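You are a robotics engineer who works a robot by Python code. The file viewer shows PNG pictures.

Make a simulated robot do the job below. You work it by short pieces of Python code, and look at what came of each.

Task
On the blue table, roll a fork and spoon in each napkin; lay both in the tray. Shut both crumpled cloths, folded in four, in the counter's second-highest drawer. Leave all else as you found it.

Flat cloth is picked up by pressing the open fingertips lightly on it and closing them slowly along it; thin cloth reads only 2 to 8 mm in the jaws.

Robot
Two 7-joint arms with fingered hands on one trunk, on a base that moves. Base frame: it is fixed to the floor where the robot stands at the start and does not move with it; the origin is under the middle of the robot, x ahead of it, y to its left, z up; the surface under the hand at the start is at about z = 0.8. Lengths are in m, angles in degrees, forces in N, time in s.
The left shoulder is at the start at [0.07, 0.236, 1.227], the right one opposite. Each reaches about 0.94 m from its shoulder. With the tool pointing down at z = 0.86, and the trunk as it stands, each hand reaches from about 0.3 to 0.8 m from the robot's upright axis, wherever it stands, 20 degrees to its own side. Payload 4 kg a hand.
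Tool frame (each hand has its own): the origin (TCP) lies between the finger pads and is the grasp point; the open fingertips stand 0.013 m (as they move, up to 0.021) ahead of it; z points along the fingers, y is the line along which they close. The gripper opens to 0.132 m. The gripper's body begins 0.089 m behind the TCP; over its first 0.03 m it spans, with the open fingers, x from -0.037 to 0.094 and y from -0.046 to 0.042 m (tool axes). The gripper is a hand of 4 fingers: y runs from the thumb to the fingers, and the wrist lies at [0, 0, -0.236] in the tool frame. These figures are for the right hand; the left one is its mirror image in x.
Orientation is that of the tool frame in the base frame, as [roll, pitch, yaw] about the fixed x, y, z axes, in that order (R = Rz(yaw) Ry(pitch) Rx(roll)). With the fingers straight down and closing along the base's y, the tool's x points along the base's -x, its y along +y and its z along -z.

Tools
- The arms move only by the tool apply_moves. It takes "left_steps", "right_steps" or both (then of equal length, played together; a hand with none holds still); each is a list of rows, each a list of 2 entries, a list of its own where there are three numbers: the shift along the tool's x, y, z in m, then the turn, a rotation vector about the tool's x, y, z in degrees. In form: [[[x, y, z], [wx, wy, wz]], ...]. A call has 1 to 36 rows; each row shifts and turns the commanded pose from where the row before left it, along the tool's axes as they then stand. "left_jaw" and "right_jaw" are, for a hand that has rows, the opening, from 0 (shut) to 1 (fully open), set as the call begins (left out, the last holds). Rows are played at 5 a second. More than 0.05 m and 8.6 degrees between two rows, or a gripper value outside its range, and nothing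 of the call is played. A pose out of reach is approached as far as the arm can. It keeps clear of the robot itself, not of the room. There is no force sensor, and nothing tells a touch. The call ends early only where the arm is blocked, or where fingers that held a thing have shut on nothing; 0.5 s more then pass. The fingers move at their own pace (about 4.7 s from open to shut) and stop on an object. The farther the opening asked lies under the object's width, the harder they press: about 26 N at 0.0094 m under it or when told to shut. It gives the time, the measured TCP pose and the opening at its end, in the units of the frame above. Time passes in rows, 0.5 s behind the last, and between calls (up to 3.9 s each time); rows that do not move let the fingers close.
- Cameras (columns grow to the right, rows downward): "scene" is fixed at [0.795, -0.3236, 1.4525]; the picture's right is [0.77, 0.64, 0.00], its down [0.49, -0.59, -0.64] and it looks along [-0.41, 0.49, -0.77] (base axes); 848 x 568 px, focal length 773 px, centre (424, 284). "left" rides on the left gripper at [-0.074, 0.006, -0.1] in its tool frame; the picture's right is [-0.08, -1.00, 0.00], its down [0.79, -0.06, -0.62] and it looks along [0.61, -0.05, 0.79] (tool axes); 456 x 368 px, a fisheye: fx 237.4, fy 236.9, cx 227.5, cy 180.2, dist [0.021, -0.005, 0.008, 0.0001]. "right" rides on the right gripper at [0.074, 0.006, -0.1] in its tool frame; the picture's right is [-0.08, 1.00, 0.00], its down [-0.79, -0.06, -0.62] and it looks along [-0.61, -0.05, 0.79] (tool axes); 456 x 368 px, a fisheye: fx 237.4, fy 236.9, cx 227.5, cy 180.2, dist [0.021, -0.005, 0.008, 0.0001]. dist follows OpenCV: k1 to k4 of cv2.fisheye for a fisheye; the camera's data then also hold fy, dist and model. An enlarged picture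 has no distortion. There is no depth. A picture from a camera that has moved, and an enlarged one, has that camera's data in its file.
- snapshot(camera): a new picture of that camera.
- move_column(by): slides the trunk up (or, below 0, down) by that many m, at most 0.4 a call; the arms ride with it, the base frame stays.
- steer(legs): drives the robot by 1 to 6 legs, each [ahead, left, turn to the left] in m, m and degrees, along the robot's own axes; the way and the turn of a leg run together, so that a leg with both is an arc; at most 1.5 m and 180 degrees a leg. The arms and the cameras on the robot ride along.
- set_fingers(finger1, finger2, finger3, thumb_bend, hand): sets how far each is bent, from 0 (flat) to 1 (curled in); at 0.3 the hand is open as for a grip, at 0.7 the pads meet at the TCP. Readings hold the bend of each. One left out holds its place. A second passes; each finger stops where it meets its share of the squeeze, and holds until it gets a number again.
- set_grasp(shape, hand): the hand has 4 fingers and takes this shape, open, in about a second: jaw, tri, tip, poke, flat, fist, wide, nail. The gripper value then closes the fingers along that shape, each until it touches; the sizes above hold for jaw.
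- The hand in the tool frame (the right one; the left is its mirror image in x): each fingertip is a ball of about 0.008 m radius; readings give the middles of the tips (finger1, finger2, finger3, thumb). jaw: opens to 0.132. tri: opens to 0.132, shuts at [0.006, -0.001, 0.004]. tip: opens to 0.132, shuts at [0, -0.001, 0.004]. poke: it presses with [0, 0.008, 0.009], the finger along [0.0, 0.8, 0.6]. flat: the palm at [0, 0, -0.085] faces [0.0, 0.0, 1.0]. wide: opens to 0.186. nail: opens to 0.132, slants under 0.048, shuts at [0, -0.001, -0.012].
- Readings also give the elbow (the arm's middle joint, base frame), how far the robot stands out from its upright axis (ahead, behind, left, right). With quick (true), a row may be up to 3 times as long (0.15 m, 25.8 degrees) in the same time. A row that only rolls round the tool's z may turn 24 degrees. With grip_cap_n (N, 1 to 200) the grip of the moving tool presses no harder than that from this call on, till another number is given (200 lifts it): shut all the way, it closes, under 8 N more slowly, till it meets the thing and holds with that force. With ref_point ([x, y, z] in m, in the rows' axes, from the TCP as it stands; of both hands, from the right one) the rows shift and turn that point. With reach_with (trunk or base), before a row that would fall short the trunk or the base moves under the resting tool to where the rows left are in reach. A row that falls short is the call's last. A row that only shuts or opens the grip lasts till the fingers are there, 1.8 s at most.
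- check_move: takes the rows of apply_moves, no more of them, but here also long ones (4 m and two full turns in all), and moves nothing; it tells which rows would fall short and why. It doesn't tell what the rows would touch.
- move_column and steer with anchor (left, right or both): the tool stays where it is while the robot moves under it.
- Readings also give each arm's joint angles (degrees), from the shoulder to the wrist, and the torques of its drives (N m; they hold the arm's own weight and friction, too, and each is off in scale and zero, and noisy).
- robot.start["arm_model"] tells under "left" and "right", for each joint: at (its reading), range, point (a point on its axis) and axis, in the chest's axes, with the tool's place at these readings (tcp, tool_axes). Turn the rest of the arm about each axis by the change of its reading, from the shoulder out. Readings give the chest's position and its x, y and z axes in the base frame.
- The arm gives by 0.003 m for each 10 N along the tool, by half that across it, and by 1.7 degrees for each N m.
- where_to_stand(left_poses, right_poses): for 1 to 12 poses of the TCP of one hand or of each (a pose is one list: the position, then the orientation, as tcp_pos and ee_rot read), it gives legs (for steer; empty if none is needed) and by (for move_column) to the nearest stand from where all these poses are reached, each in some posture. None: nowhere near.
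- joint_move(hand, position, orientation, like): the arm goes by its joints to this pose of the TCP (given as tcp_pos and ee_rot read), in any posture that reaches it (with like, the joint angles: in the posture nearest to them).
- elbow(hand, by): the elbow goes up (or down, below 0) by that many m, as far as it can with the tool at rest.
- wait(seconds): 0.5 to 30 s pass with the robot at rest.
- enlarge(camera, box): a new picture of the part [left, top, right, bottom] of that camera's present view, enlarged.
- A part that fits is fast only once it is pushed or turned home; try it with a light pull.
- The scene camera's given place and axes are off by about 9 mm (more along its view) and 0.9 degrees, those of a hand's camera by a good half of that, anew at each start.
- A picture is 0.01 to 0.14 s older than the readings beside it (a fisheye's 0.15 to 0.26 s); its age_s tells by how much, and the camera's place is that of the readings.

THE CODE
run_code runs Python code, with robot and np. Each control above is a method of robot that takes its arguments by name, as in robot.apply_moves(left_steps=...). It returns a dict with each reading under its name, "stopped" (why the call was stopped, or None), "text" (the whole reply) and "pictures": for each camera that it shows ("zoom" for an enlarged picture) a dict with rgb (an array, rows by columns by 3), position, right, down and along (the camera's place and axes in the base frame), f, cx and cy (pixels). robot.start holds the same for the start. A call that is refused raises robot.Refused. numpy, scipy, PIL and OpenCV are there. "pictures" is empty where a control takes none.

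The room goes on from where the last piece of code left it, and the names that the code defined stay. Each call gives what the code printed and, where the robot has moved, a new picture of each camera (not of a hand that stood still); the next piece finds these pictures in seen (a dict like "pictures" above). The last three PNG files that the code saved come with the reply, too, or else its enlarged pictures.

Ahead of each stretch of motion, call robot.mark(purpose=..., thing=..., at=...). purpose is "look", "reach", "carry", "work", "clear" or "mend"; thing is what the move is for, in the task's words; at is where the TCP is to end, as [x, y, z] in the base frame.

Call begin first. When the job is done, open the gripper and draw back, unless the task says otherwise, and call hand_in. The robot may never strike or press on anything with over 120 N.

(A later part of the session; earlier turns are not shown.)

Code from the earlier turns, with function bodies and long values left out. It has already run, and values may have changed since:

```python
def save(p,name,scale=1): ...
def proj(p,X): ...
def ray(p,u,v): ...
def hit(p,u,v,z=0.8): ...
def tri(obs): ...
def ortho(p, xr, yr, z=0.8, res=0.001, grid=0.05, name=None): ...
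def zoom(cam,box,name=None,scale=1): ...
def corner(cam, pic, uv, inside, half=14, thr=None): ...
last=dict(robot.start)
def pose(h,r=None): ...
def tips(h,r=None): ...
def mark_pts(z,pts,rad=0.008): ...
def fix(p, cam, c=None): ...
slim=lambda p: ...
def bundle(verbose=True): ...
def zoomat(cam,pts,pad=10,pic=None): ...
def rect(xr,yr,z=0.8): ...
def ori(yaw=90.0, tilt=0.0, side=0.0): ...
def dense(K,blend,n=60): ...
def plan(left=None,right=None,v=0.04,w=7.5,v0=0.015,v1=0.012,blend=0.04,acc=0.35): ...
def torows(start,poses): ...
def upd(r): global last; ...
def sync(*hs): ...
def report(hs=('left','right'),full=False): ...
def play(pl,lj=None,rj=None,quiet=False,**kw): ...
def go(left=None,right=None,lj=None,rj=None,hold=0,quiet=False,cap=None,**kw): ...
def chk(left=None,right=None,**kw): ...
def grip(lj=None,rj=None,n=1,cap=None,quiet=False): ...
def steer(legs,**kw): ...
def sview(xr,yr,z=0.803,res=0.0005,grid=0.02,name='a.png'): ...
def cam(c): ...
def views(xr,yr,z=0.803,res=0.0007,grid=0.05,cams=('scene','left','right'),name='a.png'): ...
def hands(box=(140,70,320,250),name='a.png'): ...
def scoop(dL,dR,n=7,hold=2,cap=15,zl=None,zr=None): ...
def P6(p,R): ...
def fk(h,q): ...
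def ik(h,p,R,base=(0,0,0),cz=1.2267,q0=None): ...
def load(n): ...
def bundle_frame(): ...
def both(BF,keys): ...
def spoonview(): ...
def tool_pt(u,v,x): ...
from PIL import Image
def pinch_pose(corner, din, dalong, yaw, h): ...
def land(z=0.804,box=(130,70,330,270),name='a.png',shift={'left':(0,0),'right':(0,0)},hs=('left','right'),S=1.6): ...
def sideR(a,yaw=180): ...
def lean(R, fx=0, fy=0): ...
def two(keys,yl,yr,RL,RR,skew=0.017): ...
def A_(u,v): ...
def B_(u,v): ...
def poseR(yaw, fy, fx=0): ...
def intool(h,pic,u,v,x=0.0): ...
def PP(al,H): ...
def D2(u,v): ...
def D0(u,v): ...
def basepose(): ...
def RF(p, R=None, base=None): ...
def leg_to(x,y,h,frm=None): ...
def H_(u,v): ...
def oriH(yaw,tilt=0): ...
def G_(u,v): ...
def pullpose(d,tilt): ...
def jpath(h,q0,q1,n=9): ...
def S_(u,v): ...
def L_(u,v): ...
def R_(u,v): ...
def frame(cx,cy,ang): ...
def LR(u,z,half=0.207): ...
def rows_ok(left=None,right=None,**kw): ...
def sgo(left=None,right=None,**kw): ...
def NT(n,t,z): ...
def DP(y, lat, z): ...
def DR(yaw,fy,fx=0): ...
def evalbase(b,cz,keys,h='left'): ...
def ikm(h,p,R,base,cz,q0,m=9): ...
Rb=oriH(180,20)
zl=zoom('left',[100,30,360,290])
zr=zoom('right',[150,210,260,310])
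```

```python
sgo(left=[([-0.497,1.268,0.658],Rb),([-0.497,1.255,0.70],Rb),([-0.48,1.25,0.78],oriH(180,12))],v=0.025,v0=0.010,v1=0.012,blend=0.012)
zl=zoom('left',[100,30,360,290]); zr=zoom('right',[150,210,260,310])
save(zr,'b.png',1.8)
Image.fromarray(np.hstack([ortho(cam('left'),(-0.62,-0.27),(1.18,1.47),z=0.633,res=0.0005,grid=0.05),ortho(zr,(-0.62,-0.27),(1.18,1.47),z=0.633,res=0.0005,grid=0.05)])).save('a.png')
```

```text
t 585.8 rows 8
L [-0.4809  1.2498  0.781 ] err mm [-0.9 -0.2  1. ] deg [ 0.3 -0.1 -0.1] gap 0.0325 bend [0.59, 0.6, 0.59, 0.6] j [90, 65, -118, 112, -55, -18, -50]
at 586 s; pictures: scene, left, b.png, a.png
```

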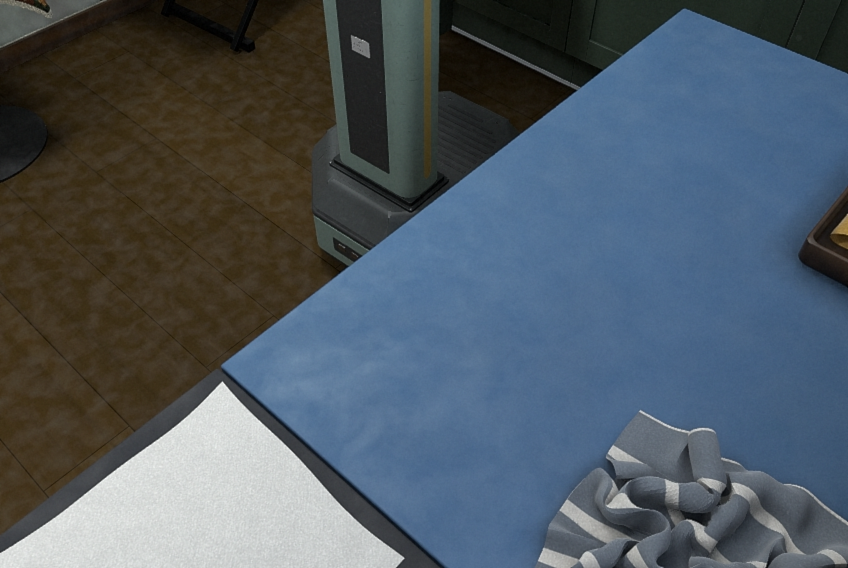

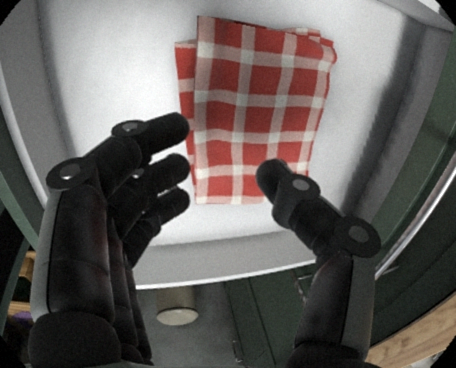

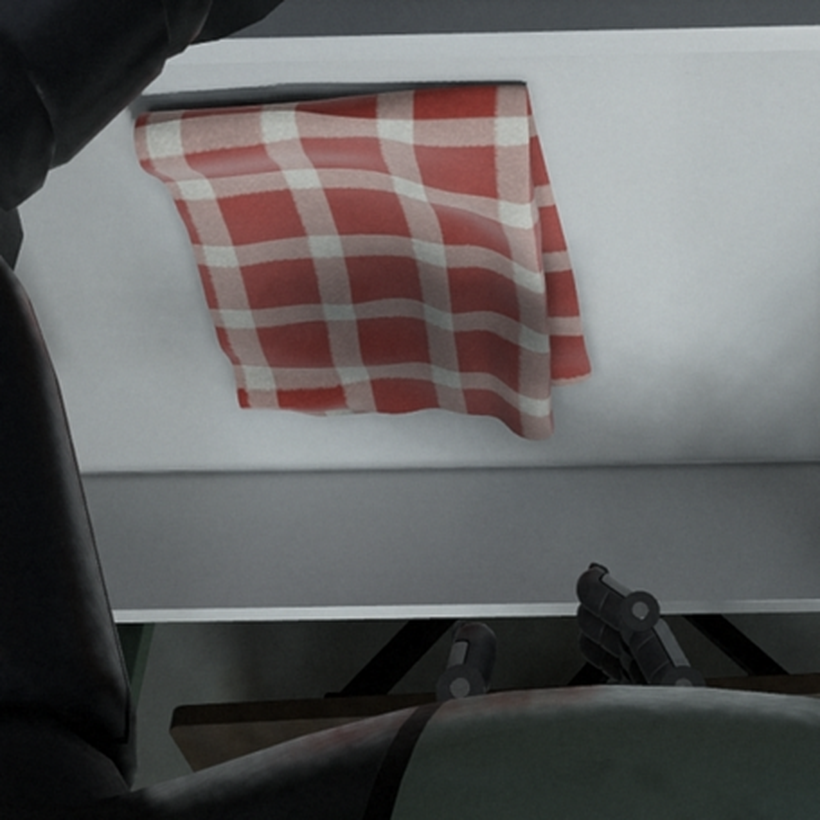

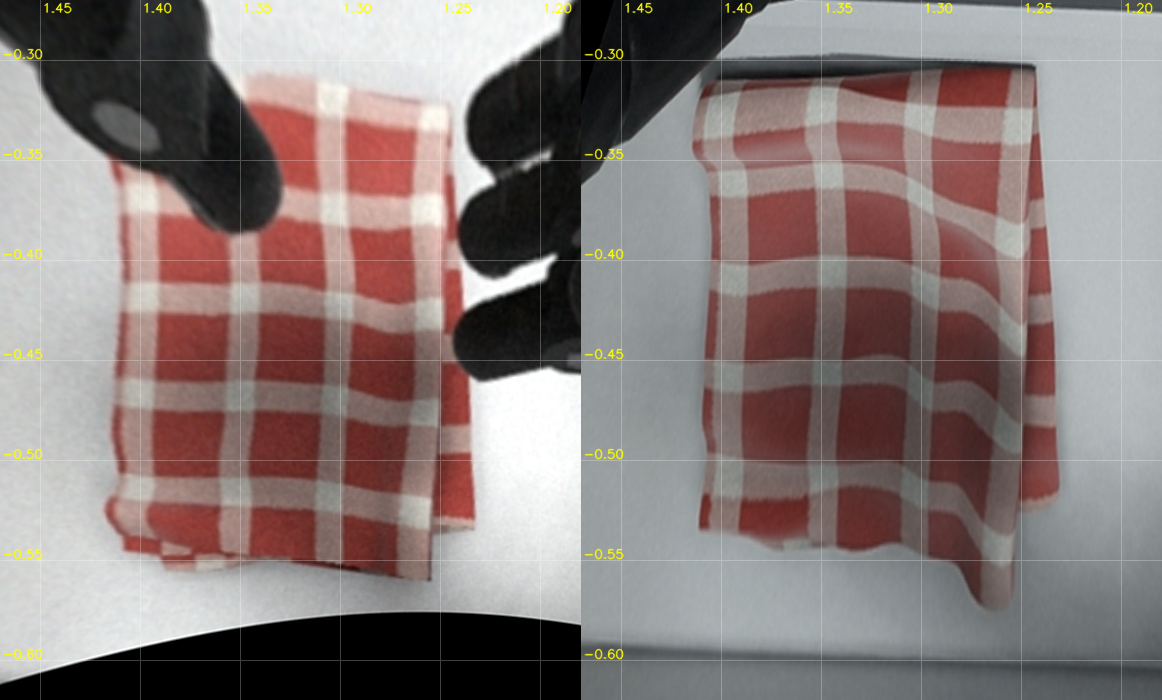

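```python
Rs=oriH(180,16)
robot.mark(purpose='reach',thing='red cloth',at=[-0.428,1.338,0.649])
sgo(left=[([-0.428,1.338,0.70],Rs),([-0.428,1.338,0.660],Rs)],v=0.03,v1=0.008,blend=0.03,quiet=True)
report(('left',),True)
sgo(left=[([-0.428,1.338,0.649],Rs)],v=0.004,v0=0.004,v1=0.004,quiet=True)
report(('left',),True)
save(zoom('right',[150,210,260,310]),'b.png',1.8)
```

```text
L [-0.4278  1.338   0.6609] err mm [0.2 0.  0.9] deg [0.  0.1 0. ] gap 0.0325 bend [0.59, 0.6, 0.59, 0.6] j [75, 43, -118, 85, -38, -18, -54]
   tips [[-0.0233, 0.0245, 0.0054], [0.0, 0.0259, 0.0063], [0.0224, 0.0249, 0.0047], [0.0001, -0.0262, 0.0042]] tq [18.27, 2.09, 7.38, 0.55, 0.46, -0.3, -0.11]
L [-0.4283  1.3381  0.6494] err mm [-0.3  0.1  0.4] deg [ 0. -0.  0.] gap 0.0325 bend [0.59, 0.6, 0.59, 0.6] j [74, 43, -118, 84, -36, -18, -55]
   tips [[-0.0233, 0.0245, 0.0054], [0.0, 0.0259, 0.0063], [0.0224, 0.0249, 0.0047], [0.0001, -0.0262, 0.0042]] tq [18.35, 1.55, 8.23, 0.92, 0.36, -0.35, -0.01]
at 589 s; pictures: scene, left, b.png
```

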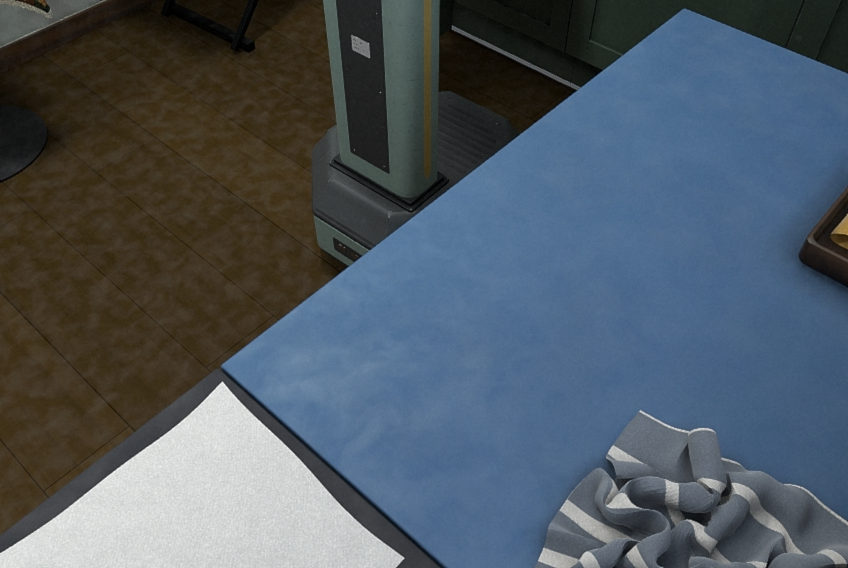

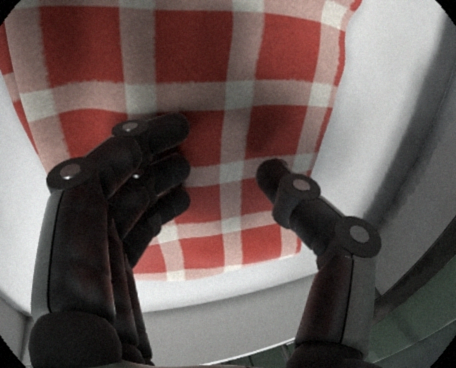

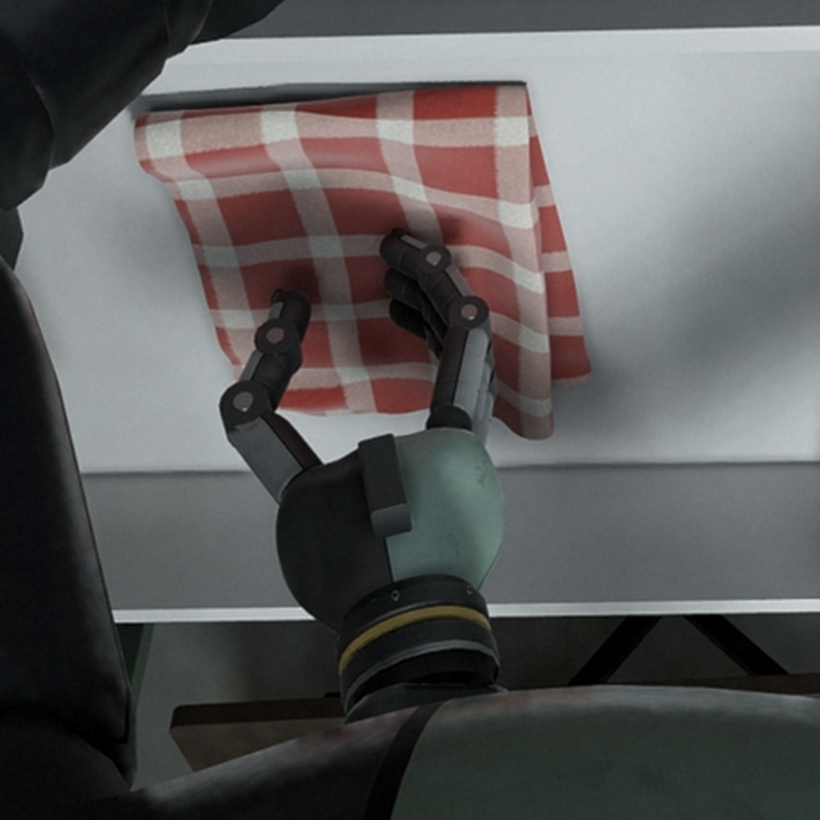

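```python
sgo(left=[([-0.428,1.338,0.645],Rs)],v=0.004,v0=0.004,v1=0.004,quiet=True)
report(('left',),True)
```

```text
L [-0.4273  1.3381  0.6466] err mm [0.7 0.1 1.6] deg [ 0. -0.  0.] gap 0.0325 bend [0.6, 0.6, 0.6, 0.6] j [74, 42, -118, 83, -36, -17, -55]
   tips [[-0.0233, 0.0245, 0.0054], [0.0, 0.0248, 0.0055], [0.0235, 0.0253, 0.0049], [0.0001, -0.0262, 0.0042]] tq [18.02, 2.5, 6.8, 0.06, 0.31, -0.09, -0.07]
at 589 s; pictures: scene
```

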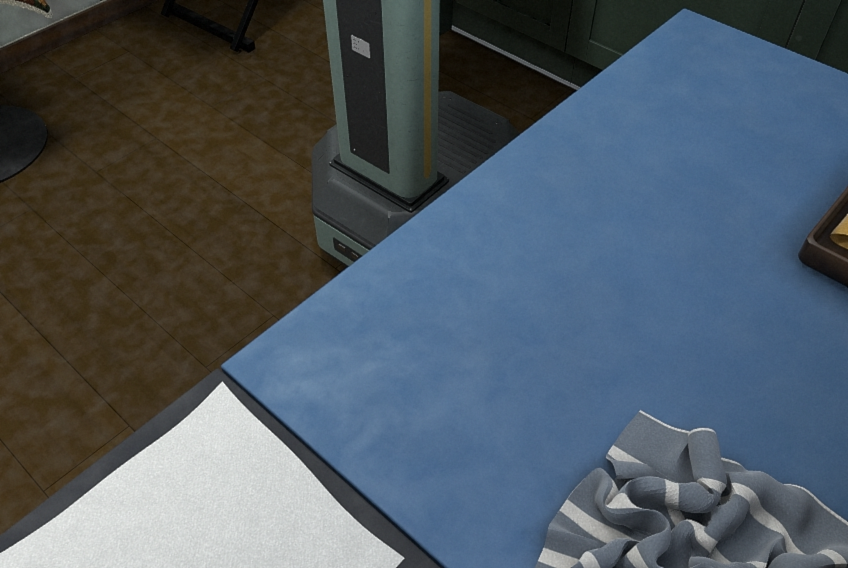

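```python
robot.mark(purpose='work',thing='red cloth',at=[-0.425,1.405,0.6445])
sgo(left=[([-0.427,1.363,0.6445],Rs)],v=0.008,v0=0.006,v1=0.008)
save(zoom('right',[150,210,260,310]),'b.png',1.8)
```

```text
t 590.7 rows 4
L [-0.427   1.3636  0.6461] err mm [0.  0.6 1.6] deg [-0.1  0.   0. ] gap 0.0341 bend [0.6, 0.6, 0.6, 0.6] j [73, 39, -118, 77, -37, -14, -56]
at 591 s; pictures: scene, left, b.png
```

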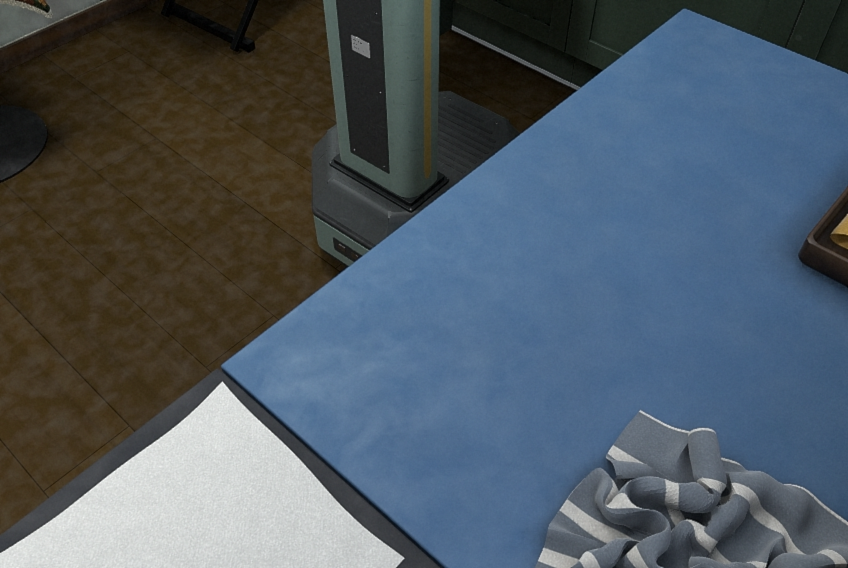

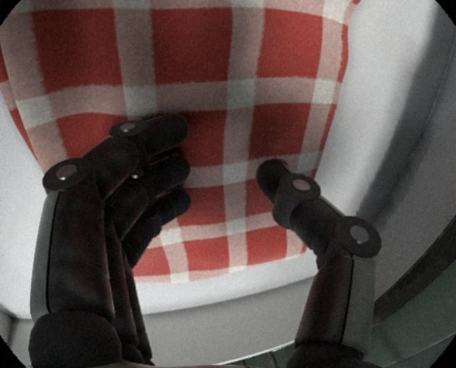

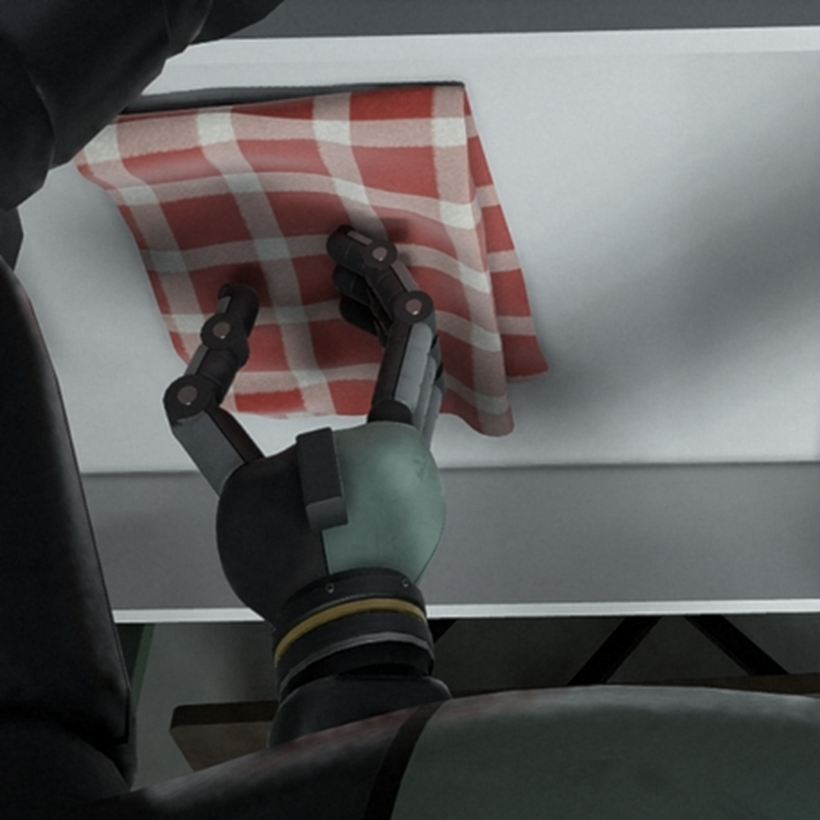

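```python
sgo(left=[([-0.425,1.406,0.6445],Rs)],v=0.012,v0=0.008,v1=0.008)
robot.mark(purpose='clear',thing='red cloth',at=[-0.40,1.22,0.95])
sgo(left=[([-0.425,1.402,0.675],Rs),([-0.425,1.33,0.75],Rs),([-0.40,1.22,0.95],oriH(180,0))],v=0.04,v0=0.008,blend=0.02)
zr=zoom('right',[130,200,260,310]); save(zr,'b.png',1.8)
Image.fromarray(np.hstack([ortho(cam('left'),(-0.66,-0.18),(1.05,1.52),z=0.631,res=0.0008,grid=0.05),ortho(cam('right'),(-0.66,-0.18),(1.05,1.52),z=0.631,res=0.0008,grid=0.05)])).save('a.png')
```

```text
t 592.0 rows 4
L [-0.4245  1.4057  0.6468] err mm [ 0.5 -0.3  2.3] deg [-0.2  0.   0. ] gap 0.0338 bend [0.6, 0.59, 0.6, 0.6] j [73, 34, -116, 66, -38, -8, -58]
t 595.7 rows 13
L [-0.4006  1.2197  0.9498] err mm [-0.6 -0.3 -0.2] deg [-0.1  0.1  0. ] gap 0.0325 bend [0.59, 0.6, 0.59, 0.6] j [118, 52, -119, 122, -76, 11, -26]
at 596 s; pictures: scene, left, b.png, a.png
```

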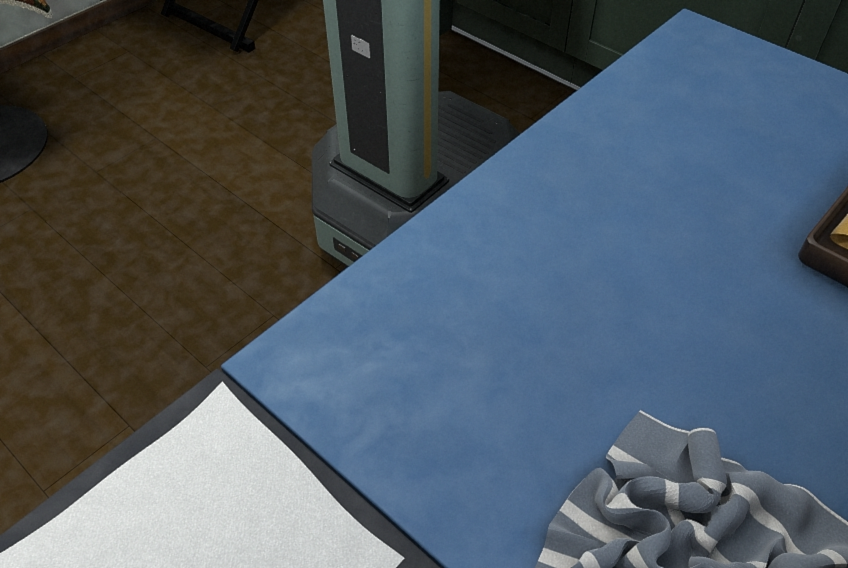

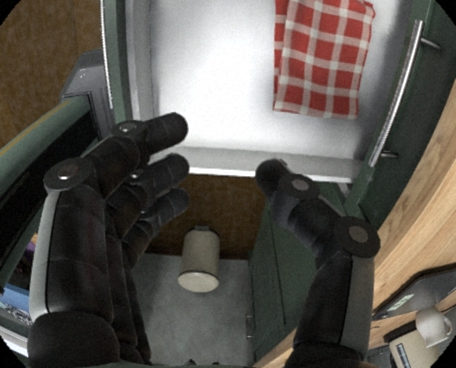

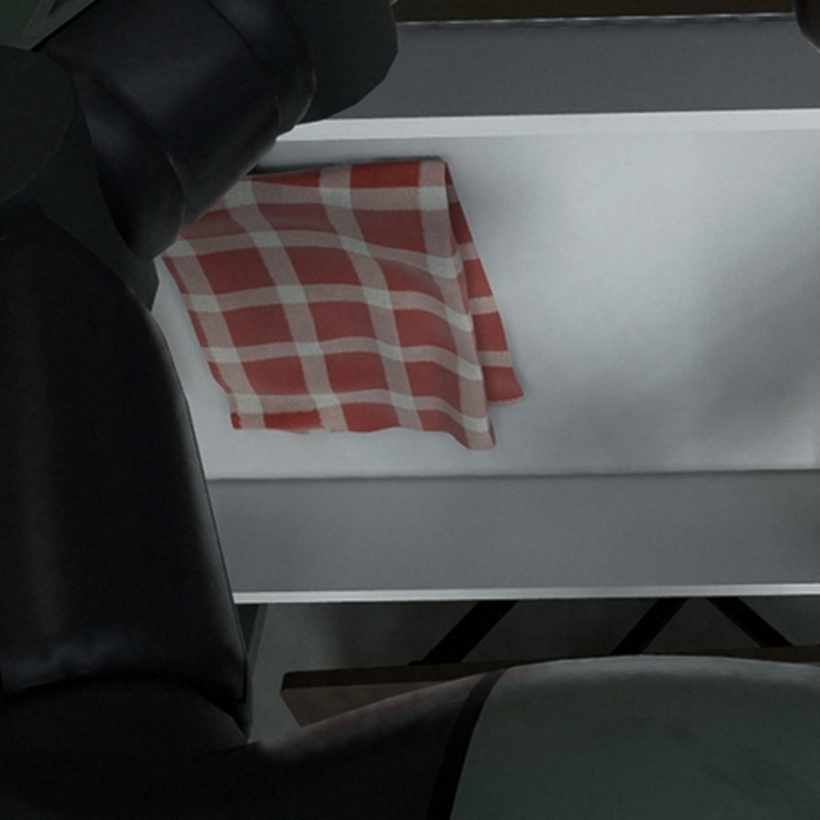

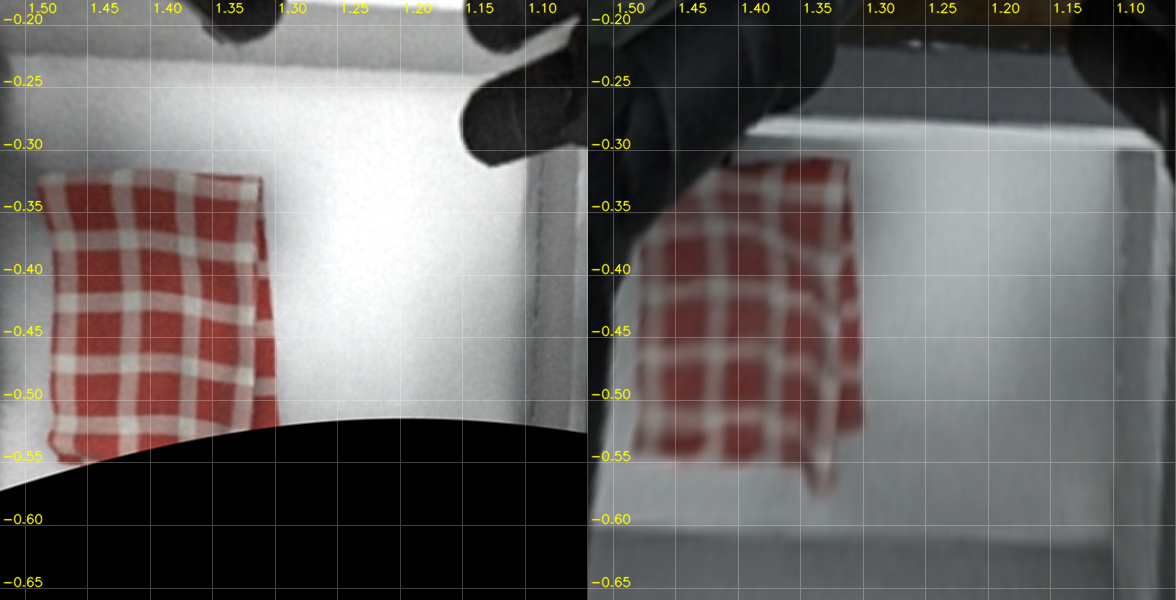

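```python
RED=dict(x=(-0.55,-0.31),y=(1.30,1.48),top=0.631,base=tuple(last['robot x, y, heading']))
zs=zoom('scene',[520,390,848,568]); save(zs,'b.png',1.6)
Image.fromarray(ortho(zs,(0.62,1.0),(-0.17,0.22),z=0.805,res=0.0005,grid=0.05)).save('a.png')
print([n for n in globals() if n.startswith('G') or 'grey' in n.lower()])
```

```text
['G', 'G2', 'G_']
at 596 s; pictures: b.png, a.png
```

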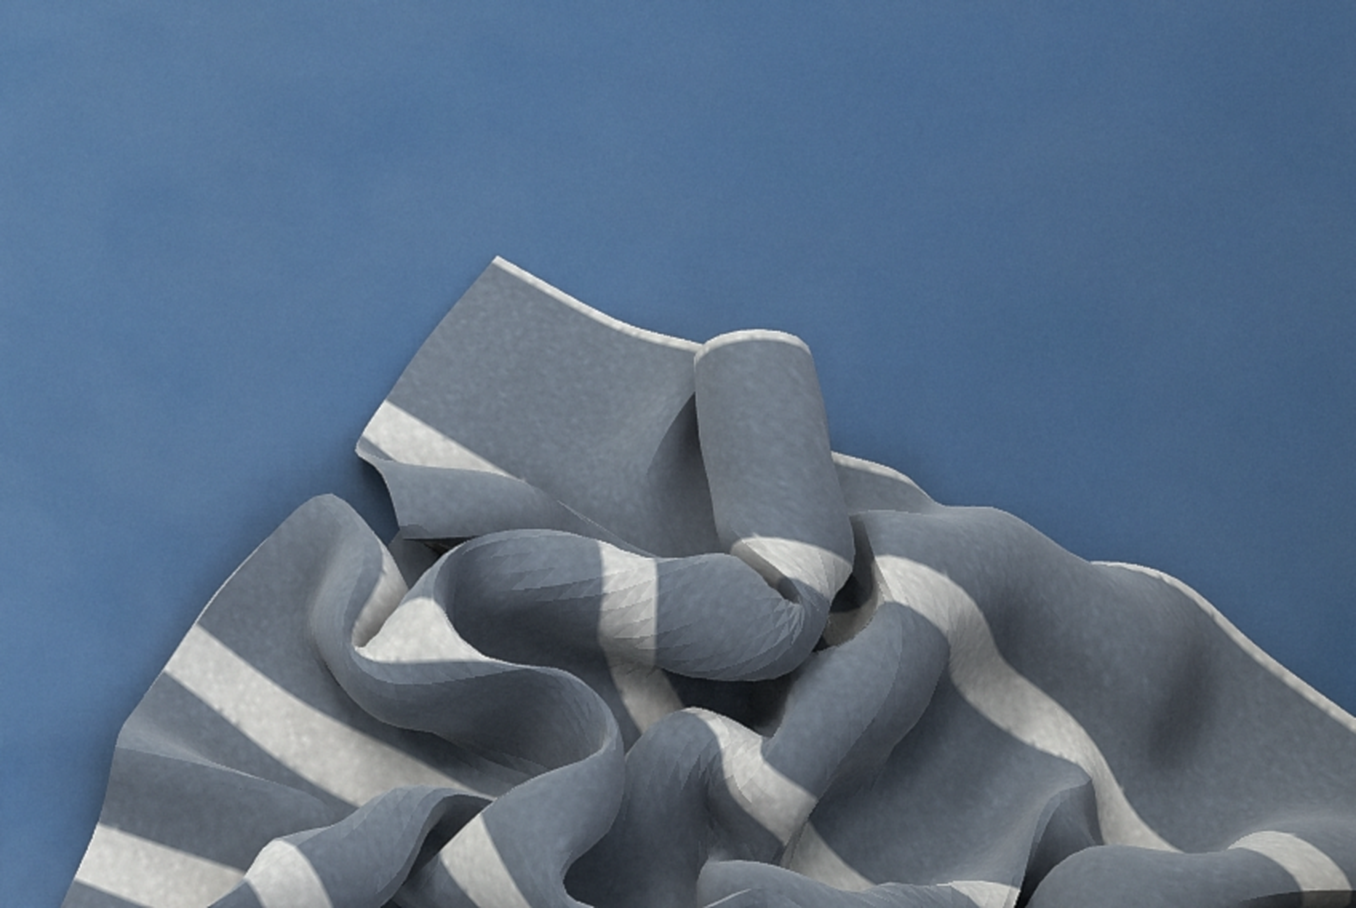

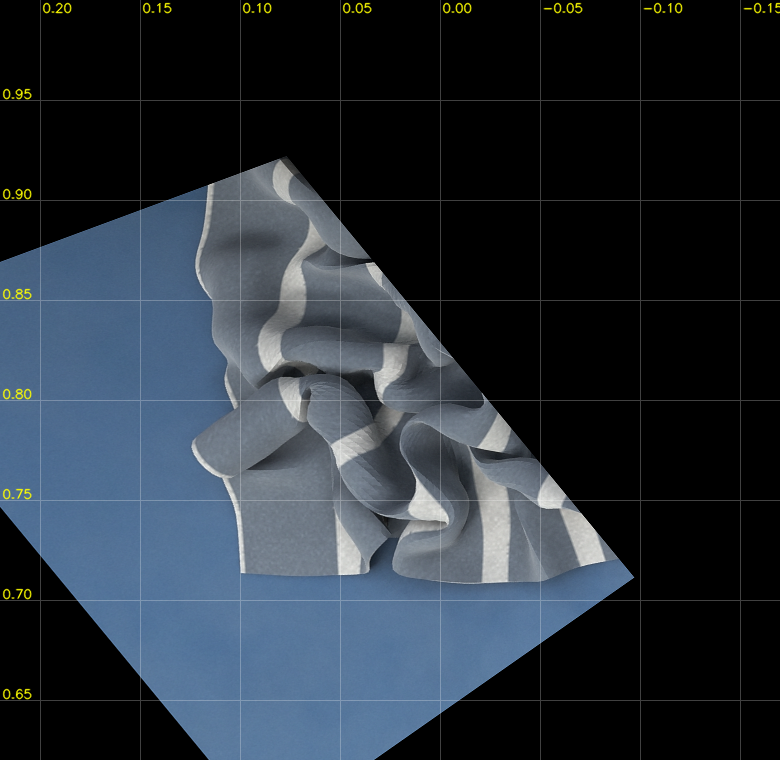

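```python
robot.mark(purpose='reach',thing='grey cloth',at=[0.73,0.09,0.82])
l1=leg_to(-0.13,0.42,25); l2=leg_to(0.065,0.15,0,frm=(-0.13,0.42,25)); print(l1,l2)
steer([l1,l2])
views((0.6,1.08),(-0.2,0.25),z=0.81,res=0.0008,cams=('left','right'),name='a.png')
```

```text
[-0.31235227571381646, -0.20085961700370608, -65.1] [0.13299150552505232, -0.3082450635971692, -25.0]
t 601.3 base [0.0629, 0.1597, -0.4] stopped None
L [0.5157 0.4208 0.9499] err mm [0. 0. 0.] deg [0. 0. 0.] gap 0.0325 bend [0.59, 0.6, 0.59, 0.6] j [118, 52, -119, 122, -76, 11, -26]
R [ 0.4788 -0.0797  0.969 ] err mm [0. 0. 0.] deg [0. 0. 0.] gap 0.0335 bend [0.6, 0.6, 0.6, 0.6] j [123, 50, -120, 130, -74, 14, -14]
at 601 s; pictures: scene, right, left, a.png
```

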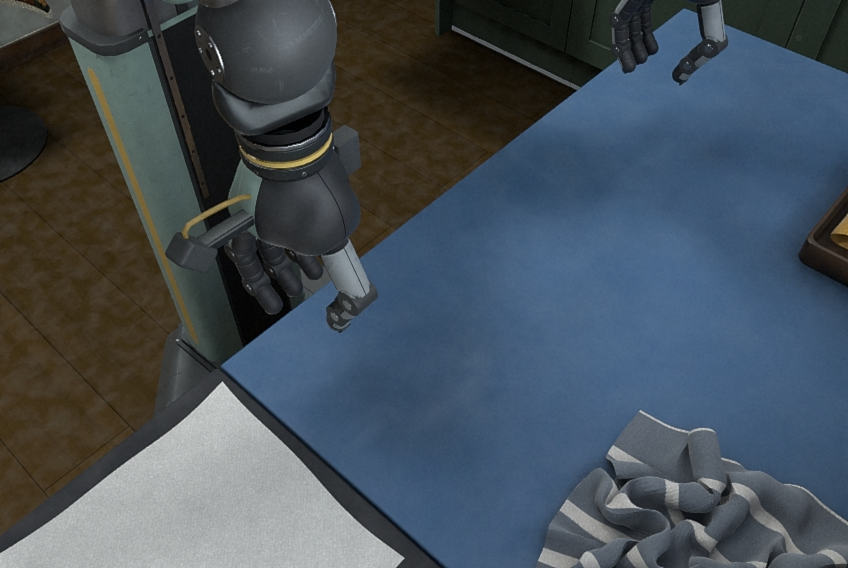

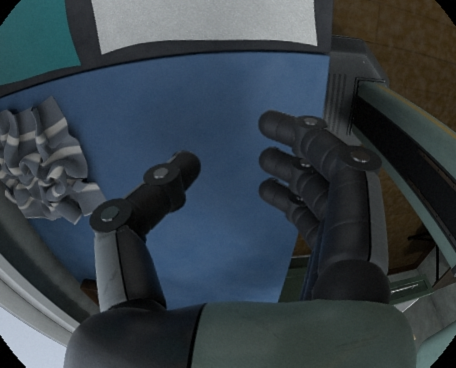

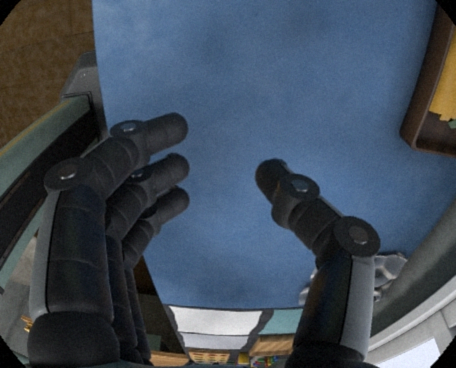

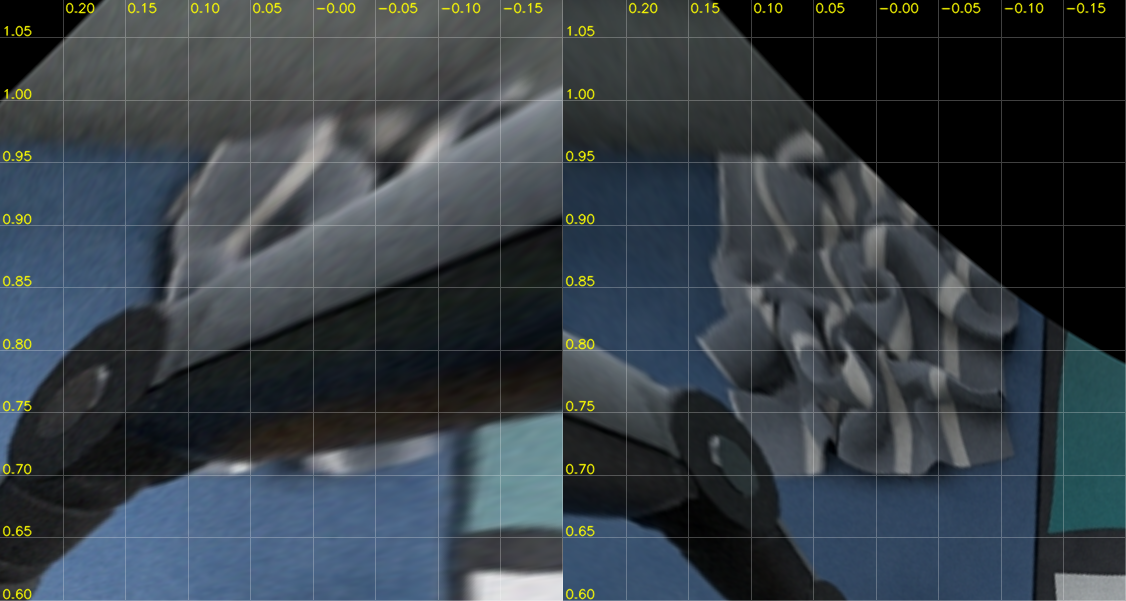

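```python
robot.mark(purpose='reach',thing='grey cloth',at=[0.733,0.082,0.816])
sgo(right=[([0.69,0.06,0.93],ori(105,0)),([0.733,0.082,0.865],ori(90,0))],rj=0.35,cap=16,v=0.04,w=8.3,blend=0.06)
views((0.66,1.0),(-0.15,0.2),z=0.805,res=0.0006,cams=('scene','right'),name='a.png')
land(0.804,box=(110,40,350,280),name='b.png',hs=('right',))
```

```text
t 605.2 rows 13
R [0.7338 0.081  0.865 ] err mm [ 0.8 -1.   0. ] deg [-0.   0.1  0.1] gap 0.046 bend [0.56, 0.56, 0.56, 0.56] j [96, 0, -122, 47, -70, 25, 49]
at 605 s; pictures: scene, right, a.png, b.png
```

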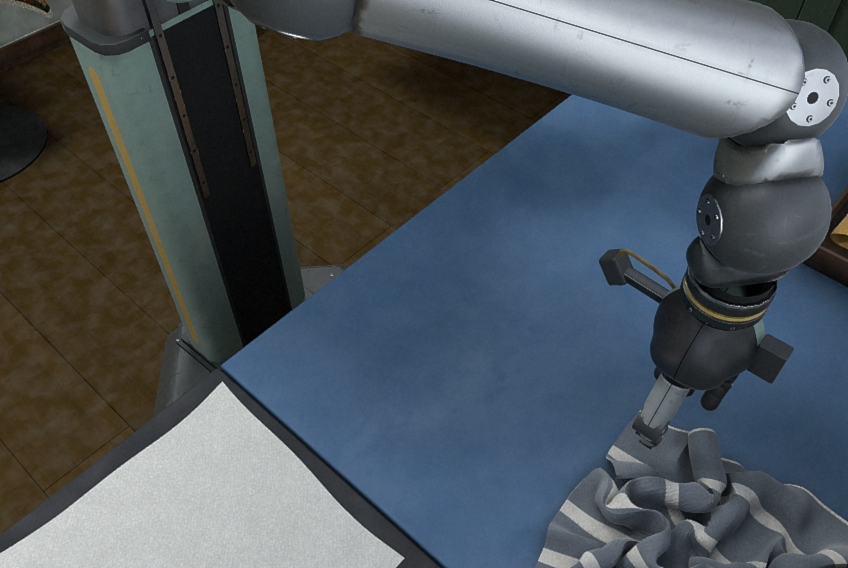

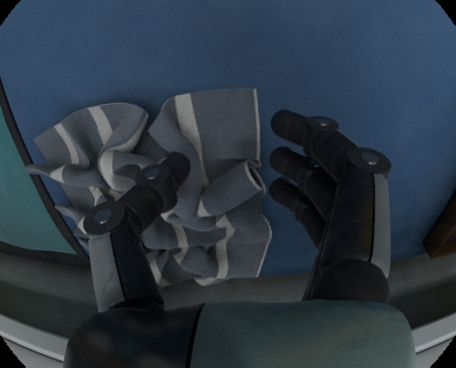

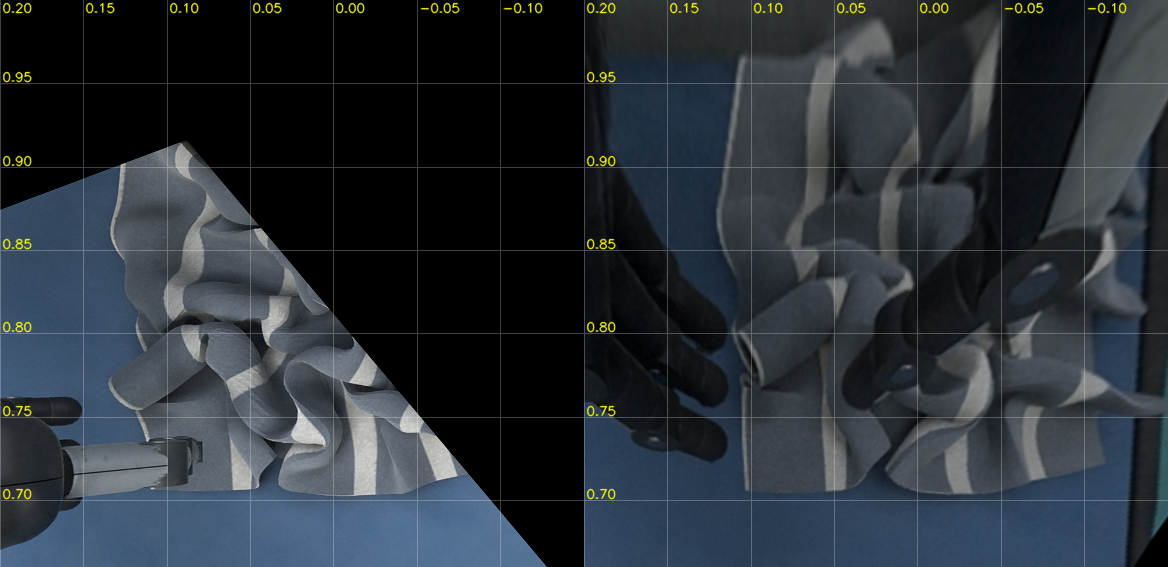

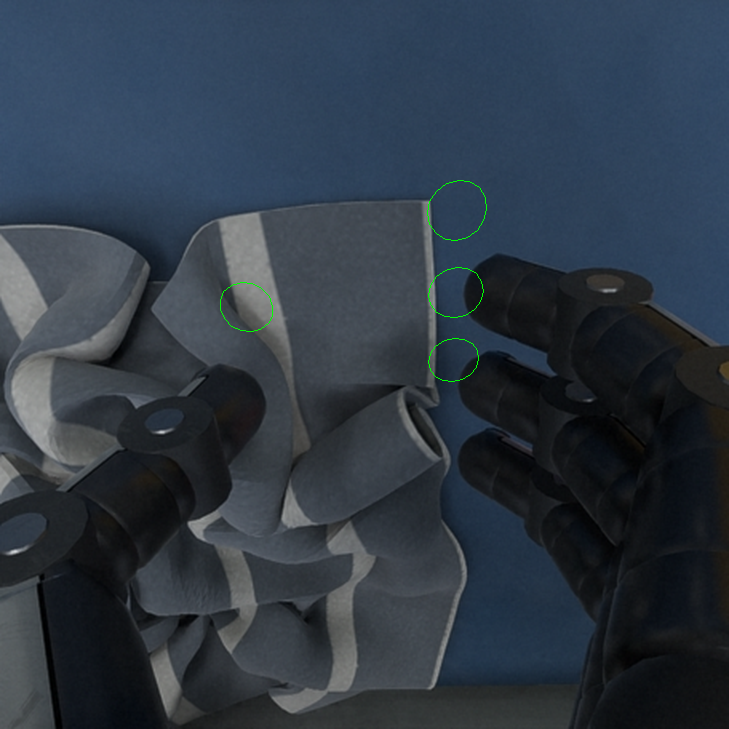

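```python
report(('right',),True)
sgo(right=[([0.728,0.084,0.825],ori(90,0)),([0.728,0.084,0.815],ori(90,0))],v=0.02,v1=0.003,blend=0.01,quiet=True)
report(('right',),True)
save(zoom('right',[130,70,330,250]),'b.png',1.6)
```

```text
R [0.7338 0.081  0.865 ] err mm [ 0.8 -1.   0. ] deg [-0.   0.1  0.1] gap 0.046 bend [0.56, 0.56, 0.56, 0.56] j [96, 0, -122, 47, -70, 25, 49]
   tips [[0.0236, 0.0308, 0.0055], [-0.0001, 0.0311, 0.0047], [-0.0231, 0.031, 0.0049], [0.0001, -0.0317, 0.0034]] tq [26.84, 0.07, 5.23, -3.59, 0.08, 0.07, 0.17]
R [0.7282 0.0825 0.8182] err mm [ 0.2 -1.5  3.2] deg [-0.3  0.1  0.1] gap 0.0463 bend [0.56, 0.56, 0.56, 0.56] j [91, -1, -122, 44, -67, 23, 50]
   tips [[0.0236, 0.0308, 0.0055], [-0.0001, 0.0311, 0.0047], [-0.0231, 0.031, 0.0049], [0.0, -0.032, 0.0039]] tq [23.03, -0.83, 4.06, -3.07, 0.16, 0.34, 0.11]
at 607 s; pictures: scene, right, b.png
```

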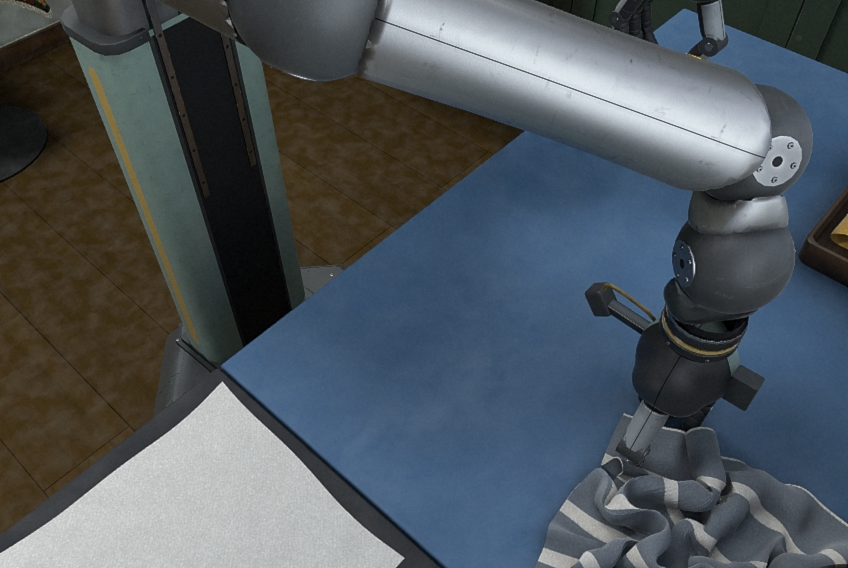

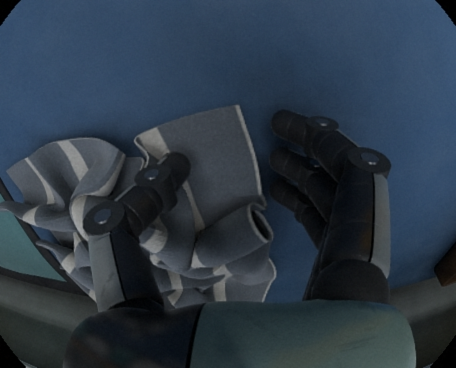

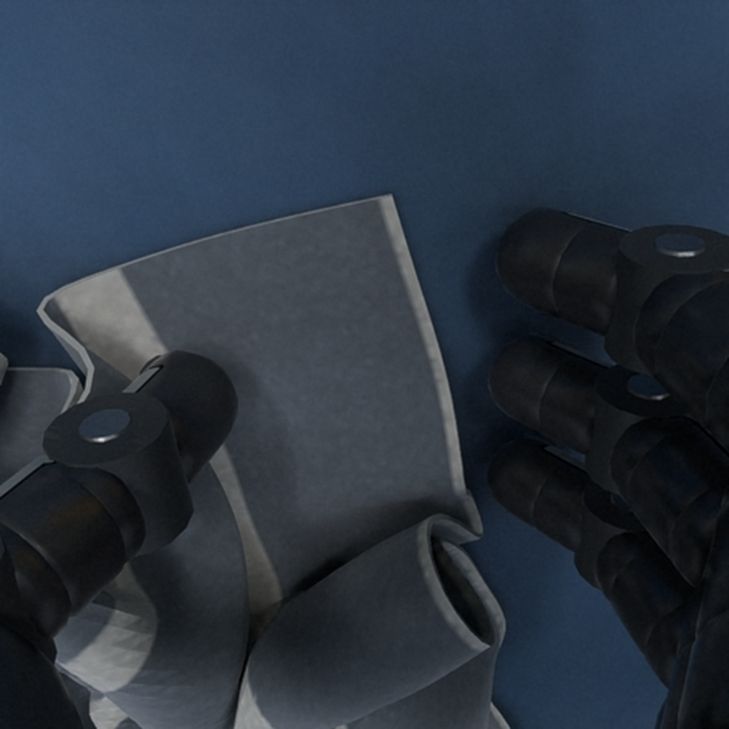

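```python
robot.mark(purpose='work',thing='grey cloth',at=[0.728,0.084,0.8145])
go(right=[([0.728,0.084,0.8142],ori(90,0))],rj=0.0,cap=16,hold=6)
report(('right',),True)
save(zoom('right',[130,70,330,250]),'b.png',1.6)
```

```text
t 611.1 rows 7
R [0.7293 0.083  0.8179] err mm [ 1.3 -1.   3.7] deg [-0.2 -0.1 -0. ] gap 0.0 bend [0.77, 0.72, 0.75, 0.67] j [91, -1, -122, 44, -67, 23, 50]
R [0.7293 0.083  0.8179] err mm [ 1.3 -1.   3.7] deg [-0.2 -0.1 -0. ] gap 0.0 bend [0.77, 0.72, 0.75, 0.67] j [91, -1, -122, 44, -67, 23, 50]
   tips [[0.0233, -0.0082, 0.0021], [0.0003, 0.0021, 0.0047], [-0.0229, -0.004, 0.0026], [0.0002, -0.0134, 0.003]] tq [22.39, -1.84, 4.38, -2.48, 0.54, 0.21, 0.11]
at 611 s; pictures: scene, right, b.png
```

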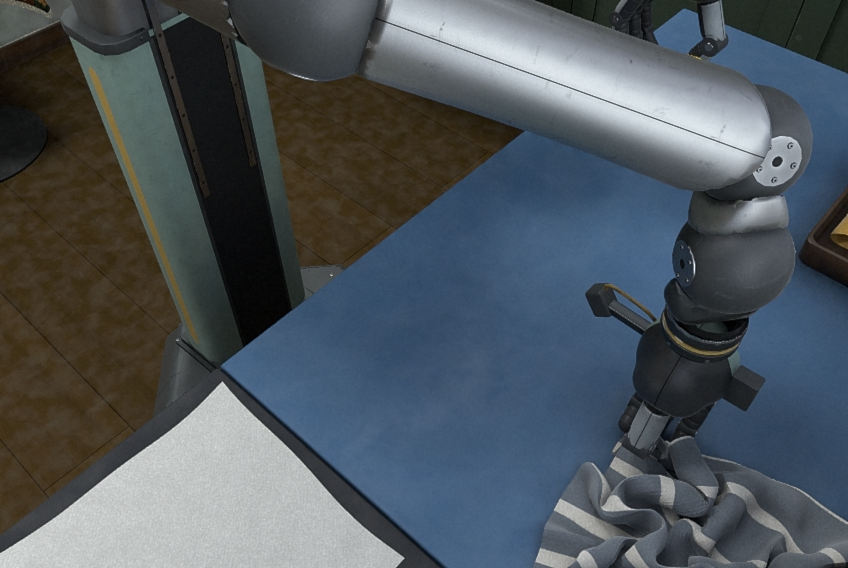

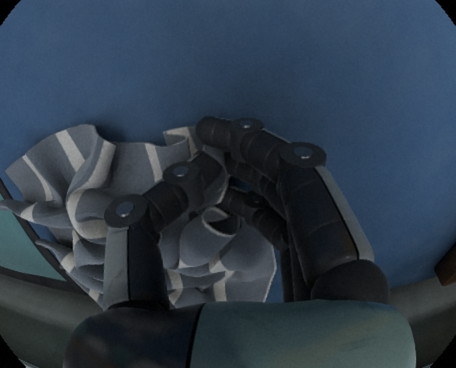

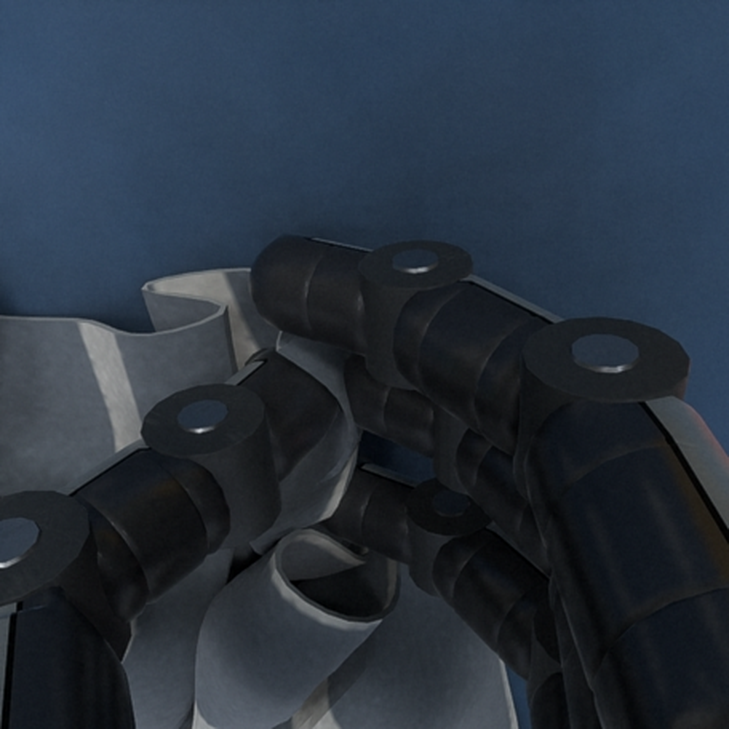

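```python
robot.mark(purpose='work',thing='grey cloth',at=[0.55,0.11,1.0])
sgo(right=[([0.715,0.09,0.87],ori(90,0)),([0.57,0.11,0.985],ori(95,0))],v=0.03,v0=0.008,blend=0.04)
report(('right',),True)
save(zoom('right',[100,70,330,300]),'b.png',1.6)
views((0.5,1.0),(-0.15,0.3),z=0.805,res=0.0008,cams=('scene','right','left'),name='a.png')
```

```text
t 613.9 rows 11
R [0.5697 0.1087 0.9847] err mm [-0.3 -1.3 -0.3] deg [ 0.  -0.2 -0.3] gap 0.0 bend [0.77, 0.71, 0.75, 0.68] j [118, 16, -114, 102, -69, 22, 80]
R [0.5697 0.1087 0.9847] err mm [-0.3 -1.3 -0.3] deg [ 0.  -0.2 -0.3] gap 0.0 bend [0.77, 0.71, 0.75, 0.68] j [118, 16, -114, 102, -69, 22, 80]
   tips [[0.023, -0.0094, 0.0013], [0.0005, 0.0049, 0.0067], [-0.0233, -0.0049, 0.0017], [0.0, -0.0112, 0.0024]] tq [21.25, 0.41, 7.91, -3.96, -0.09, 0.19, 0.09]
at 614 s; pictures: scene, right, b.png, a.png
```

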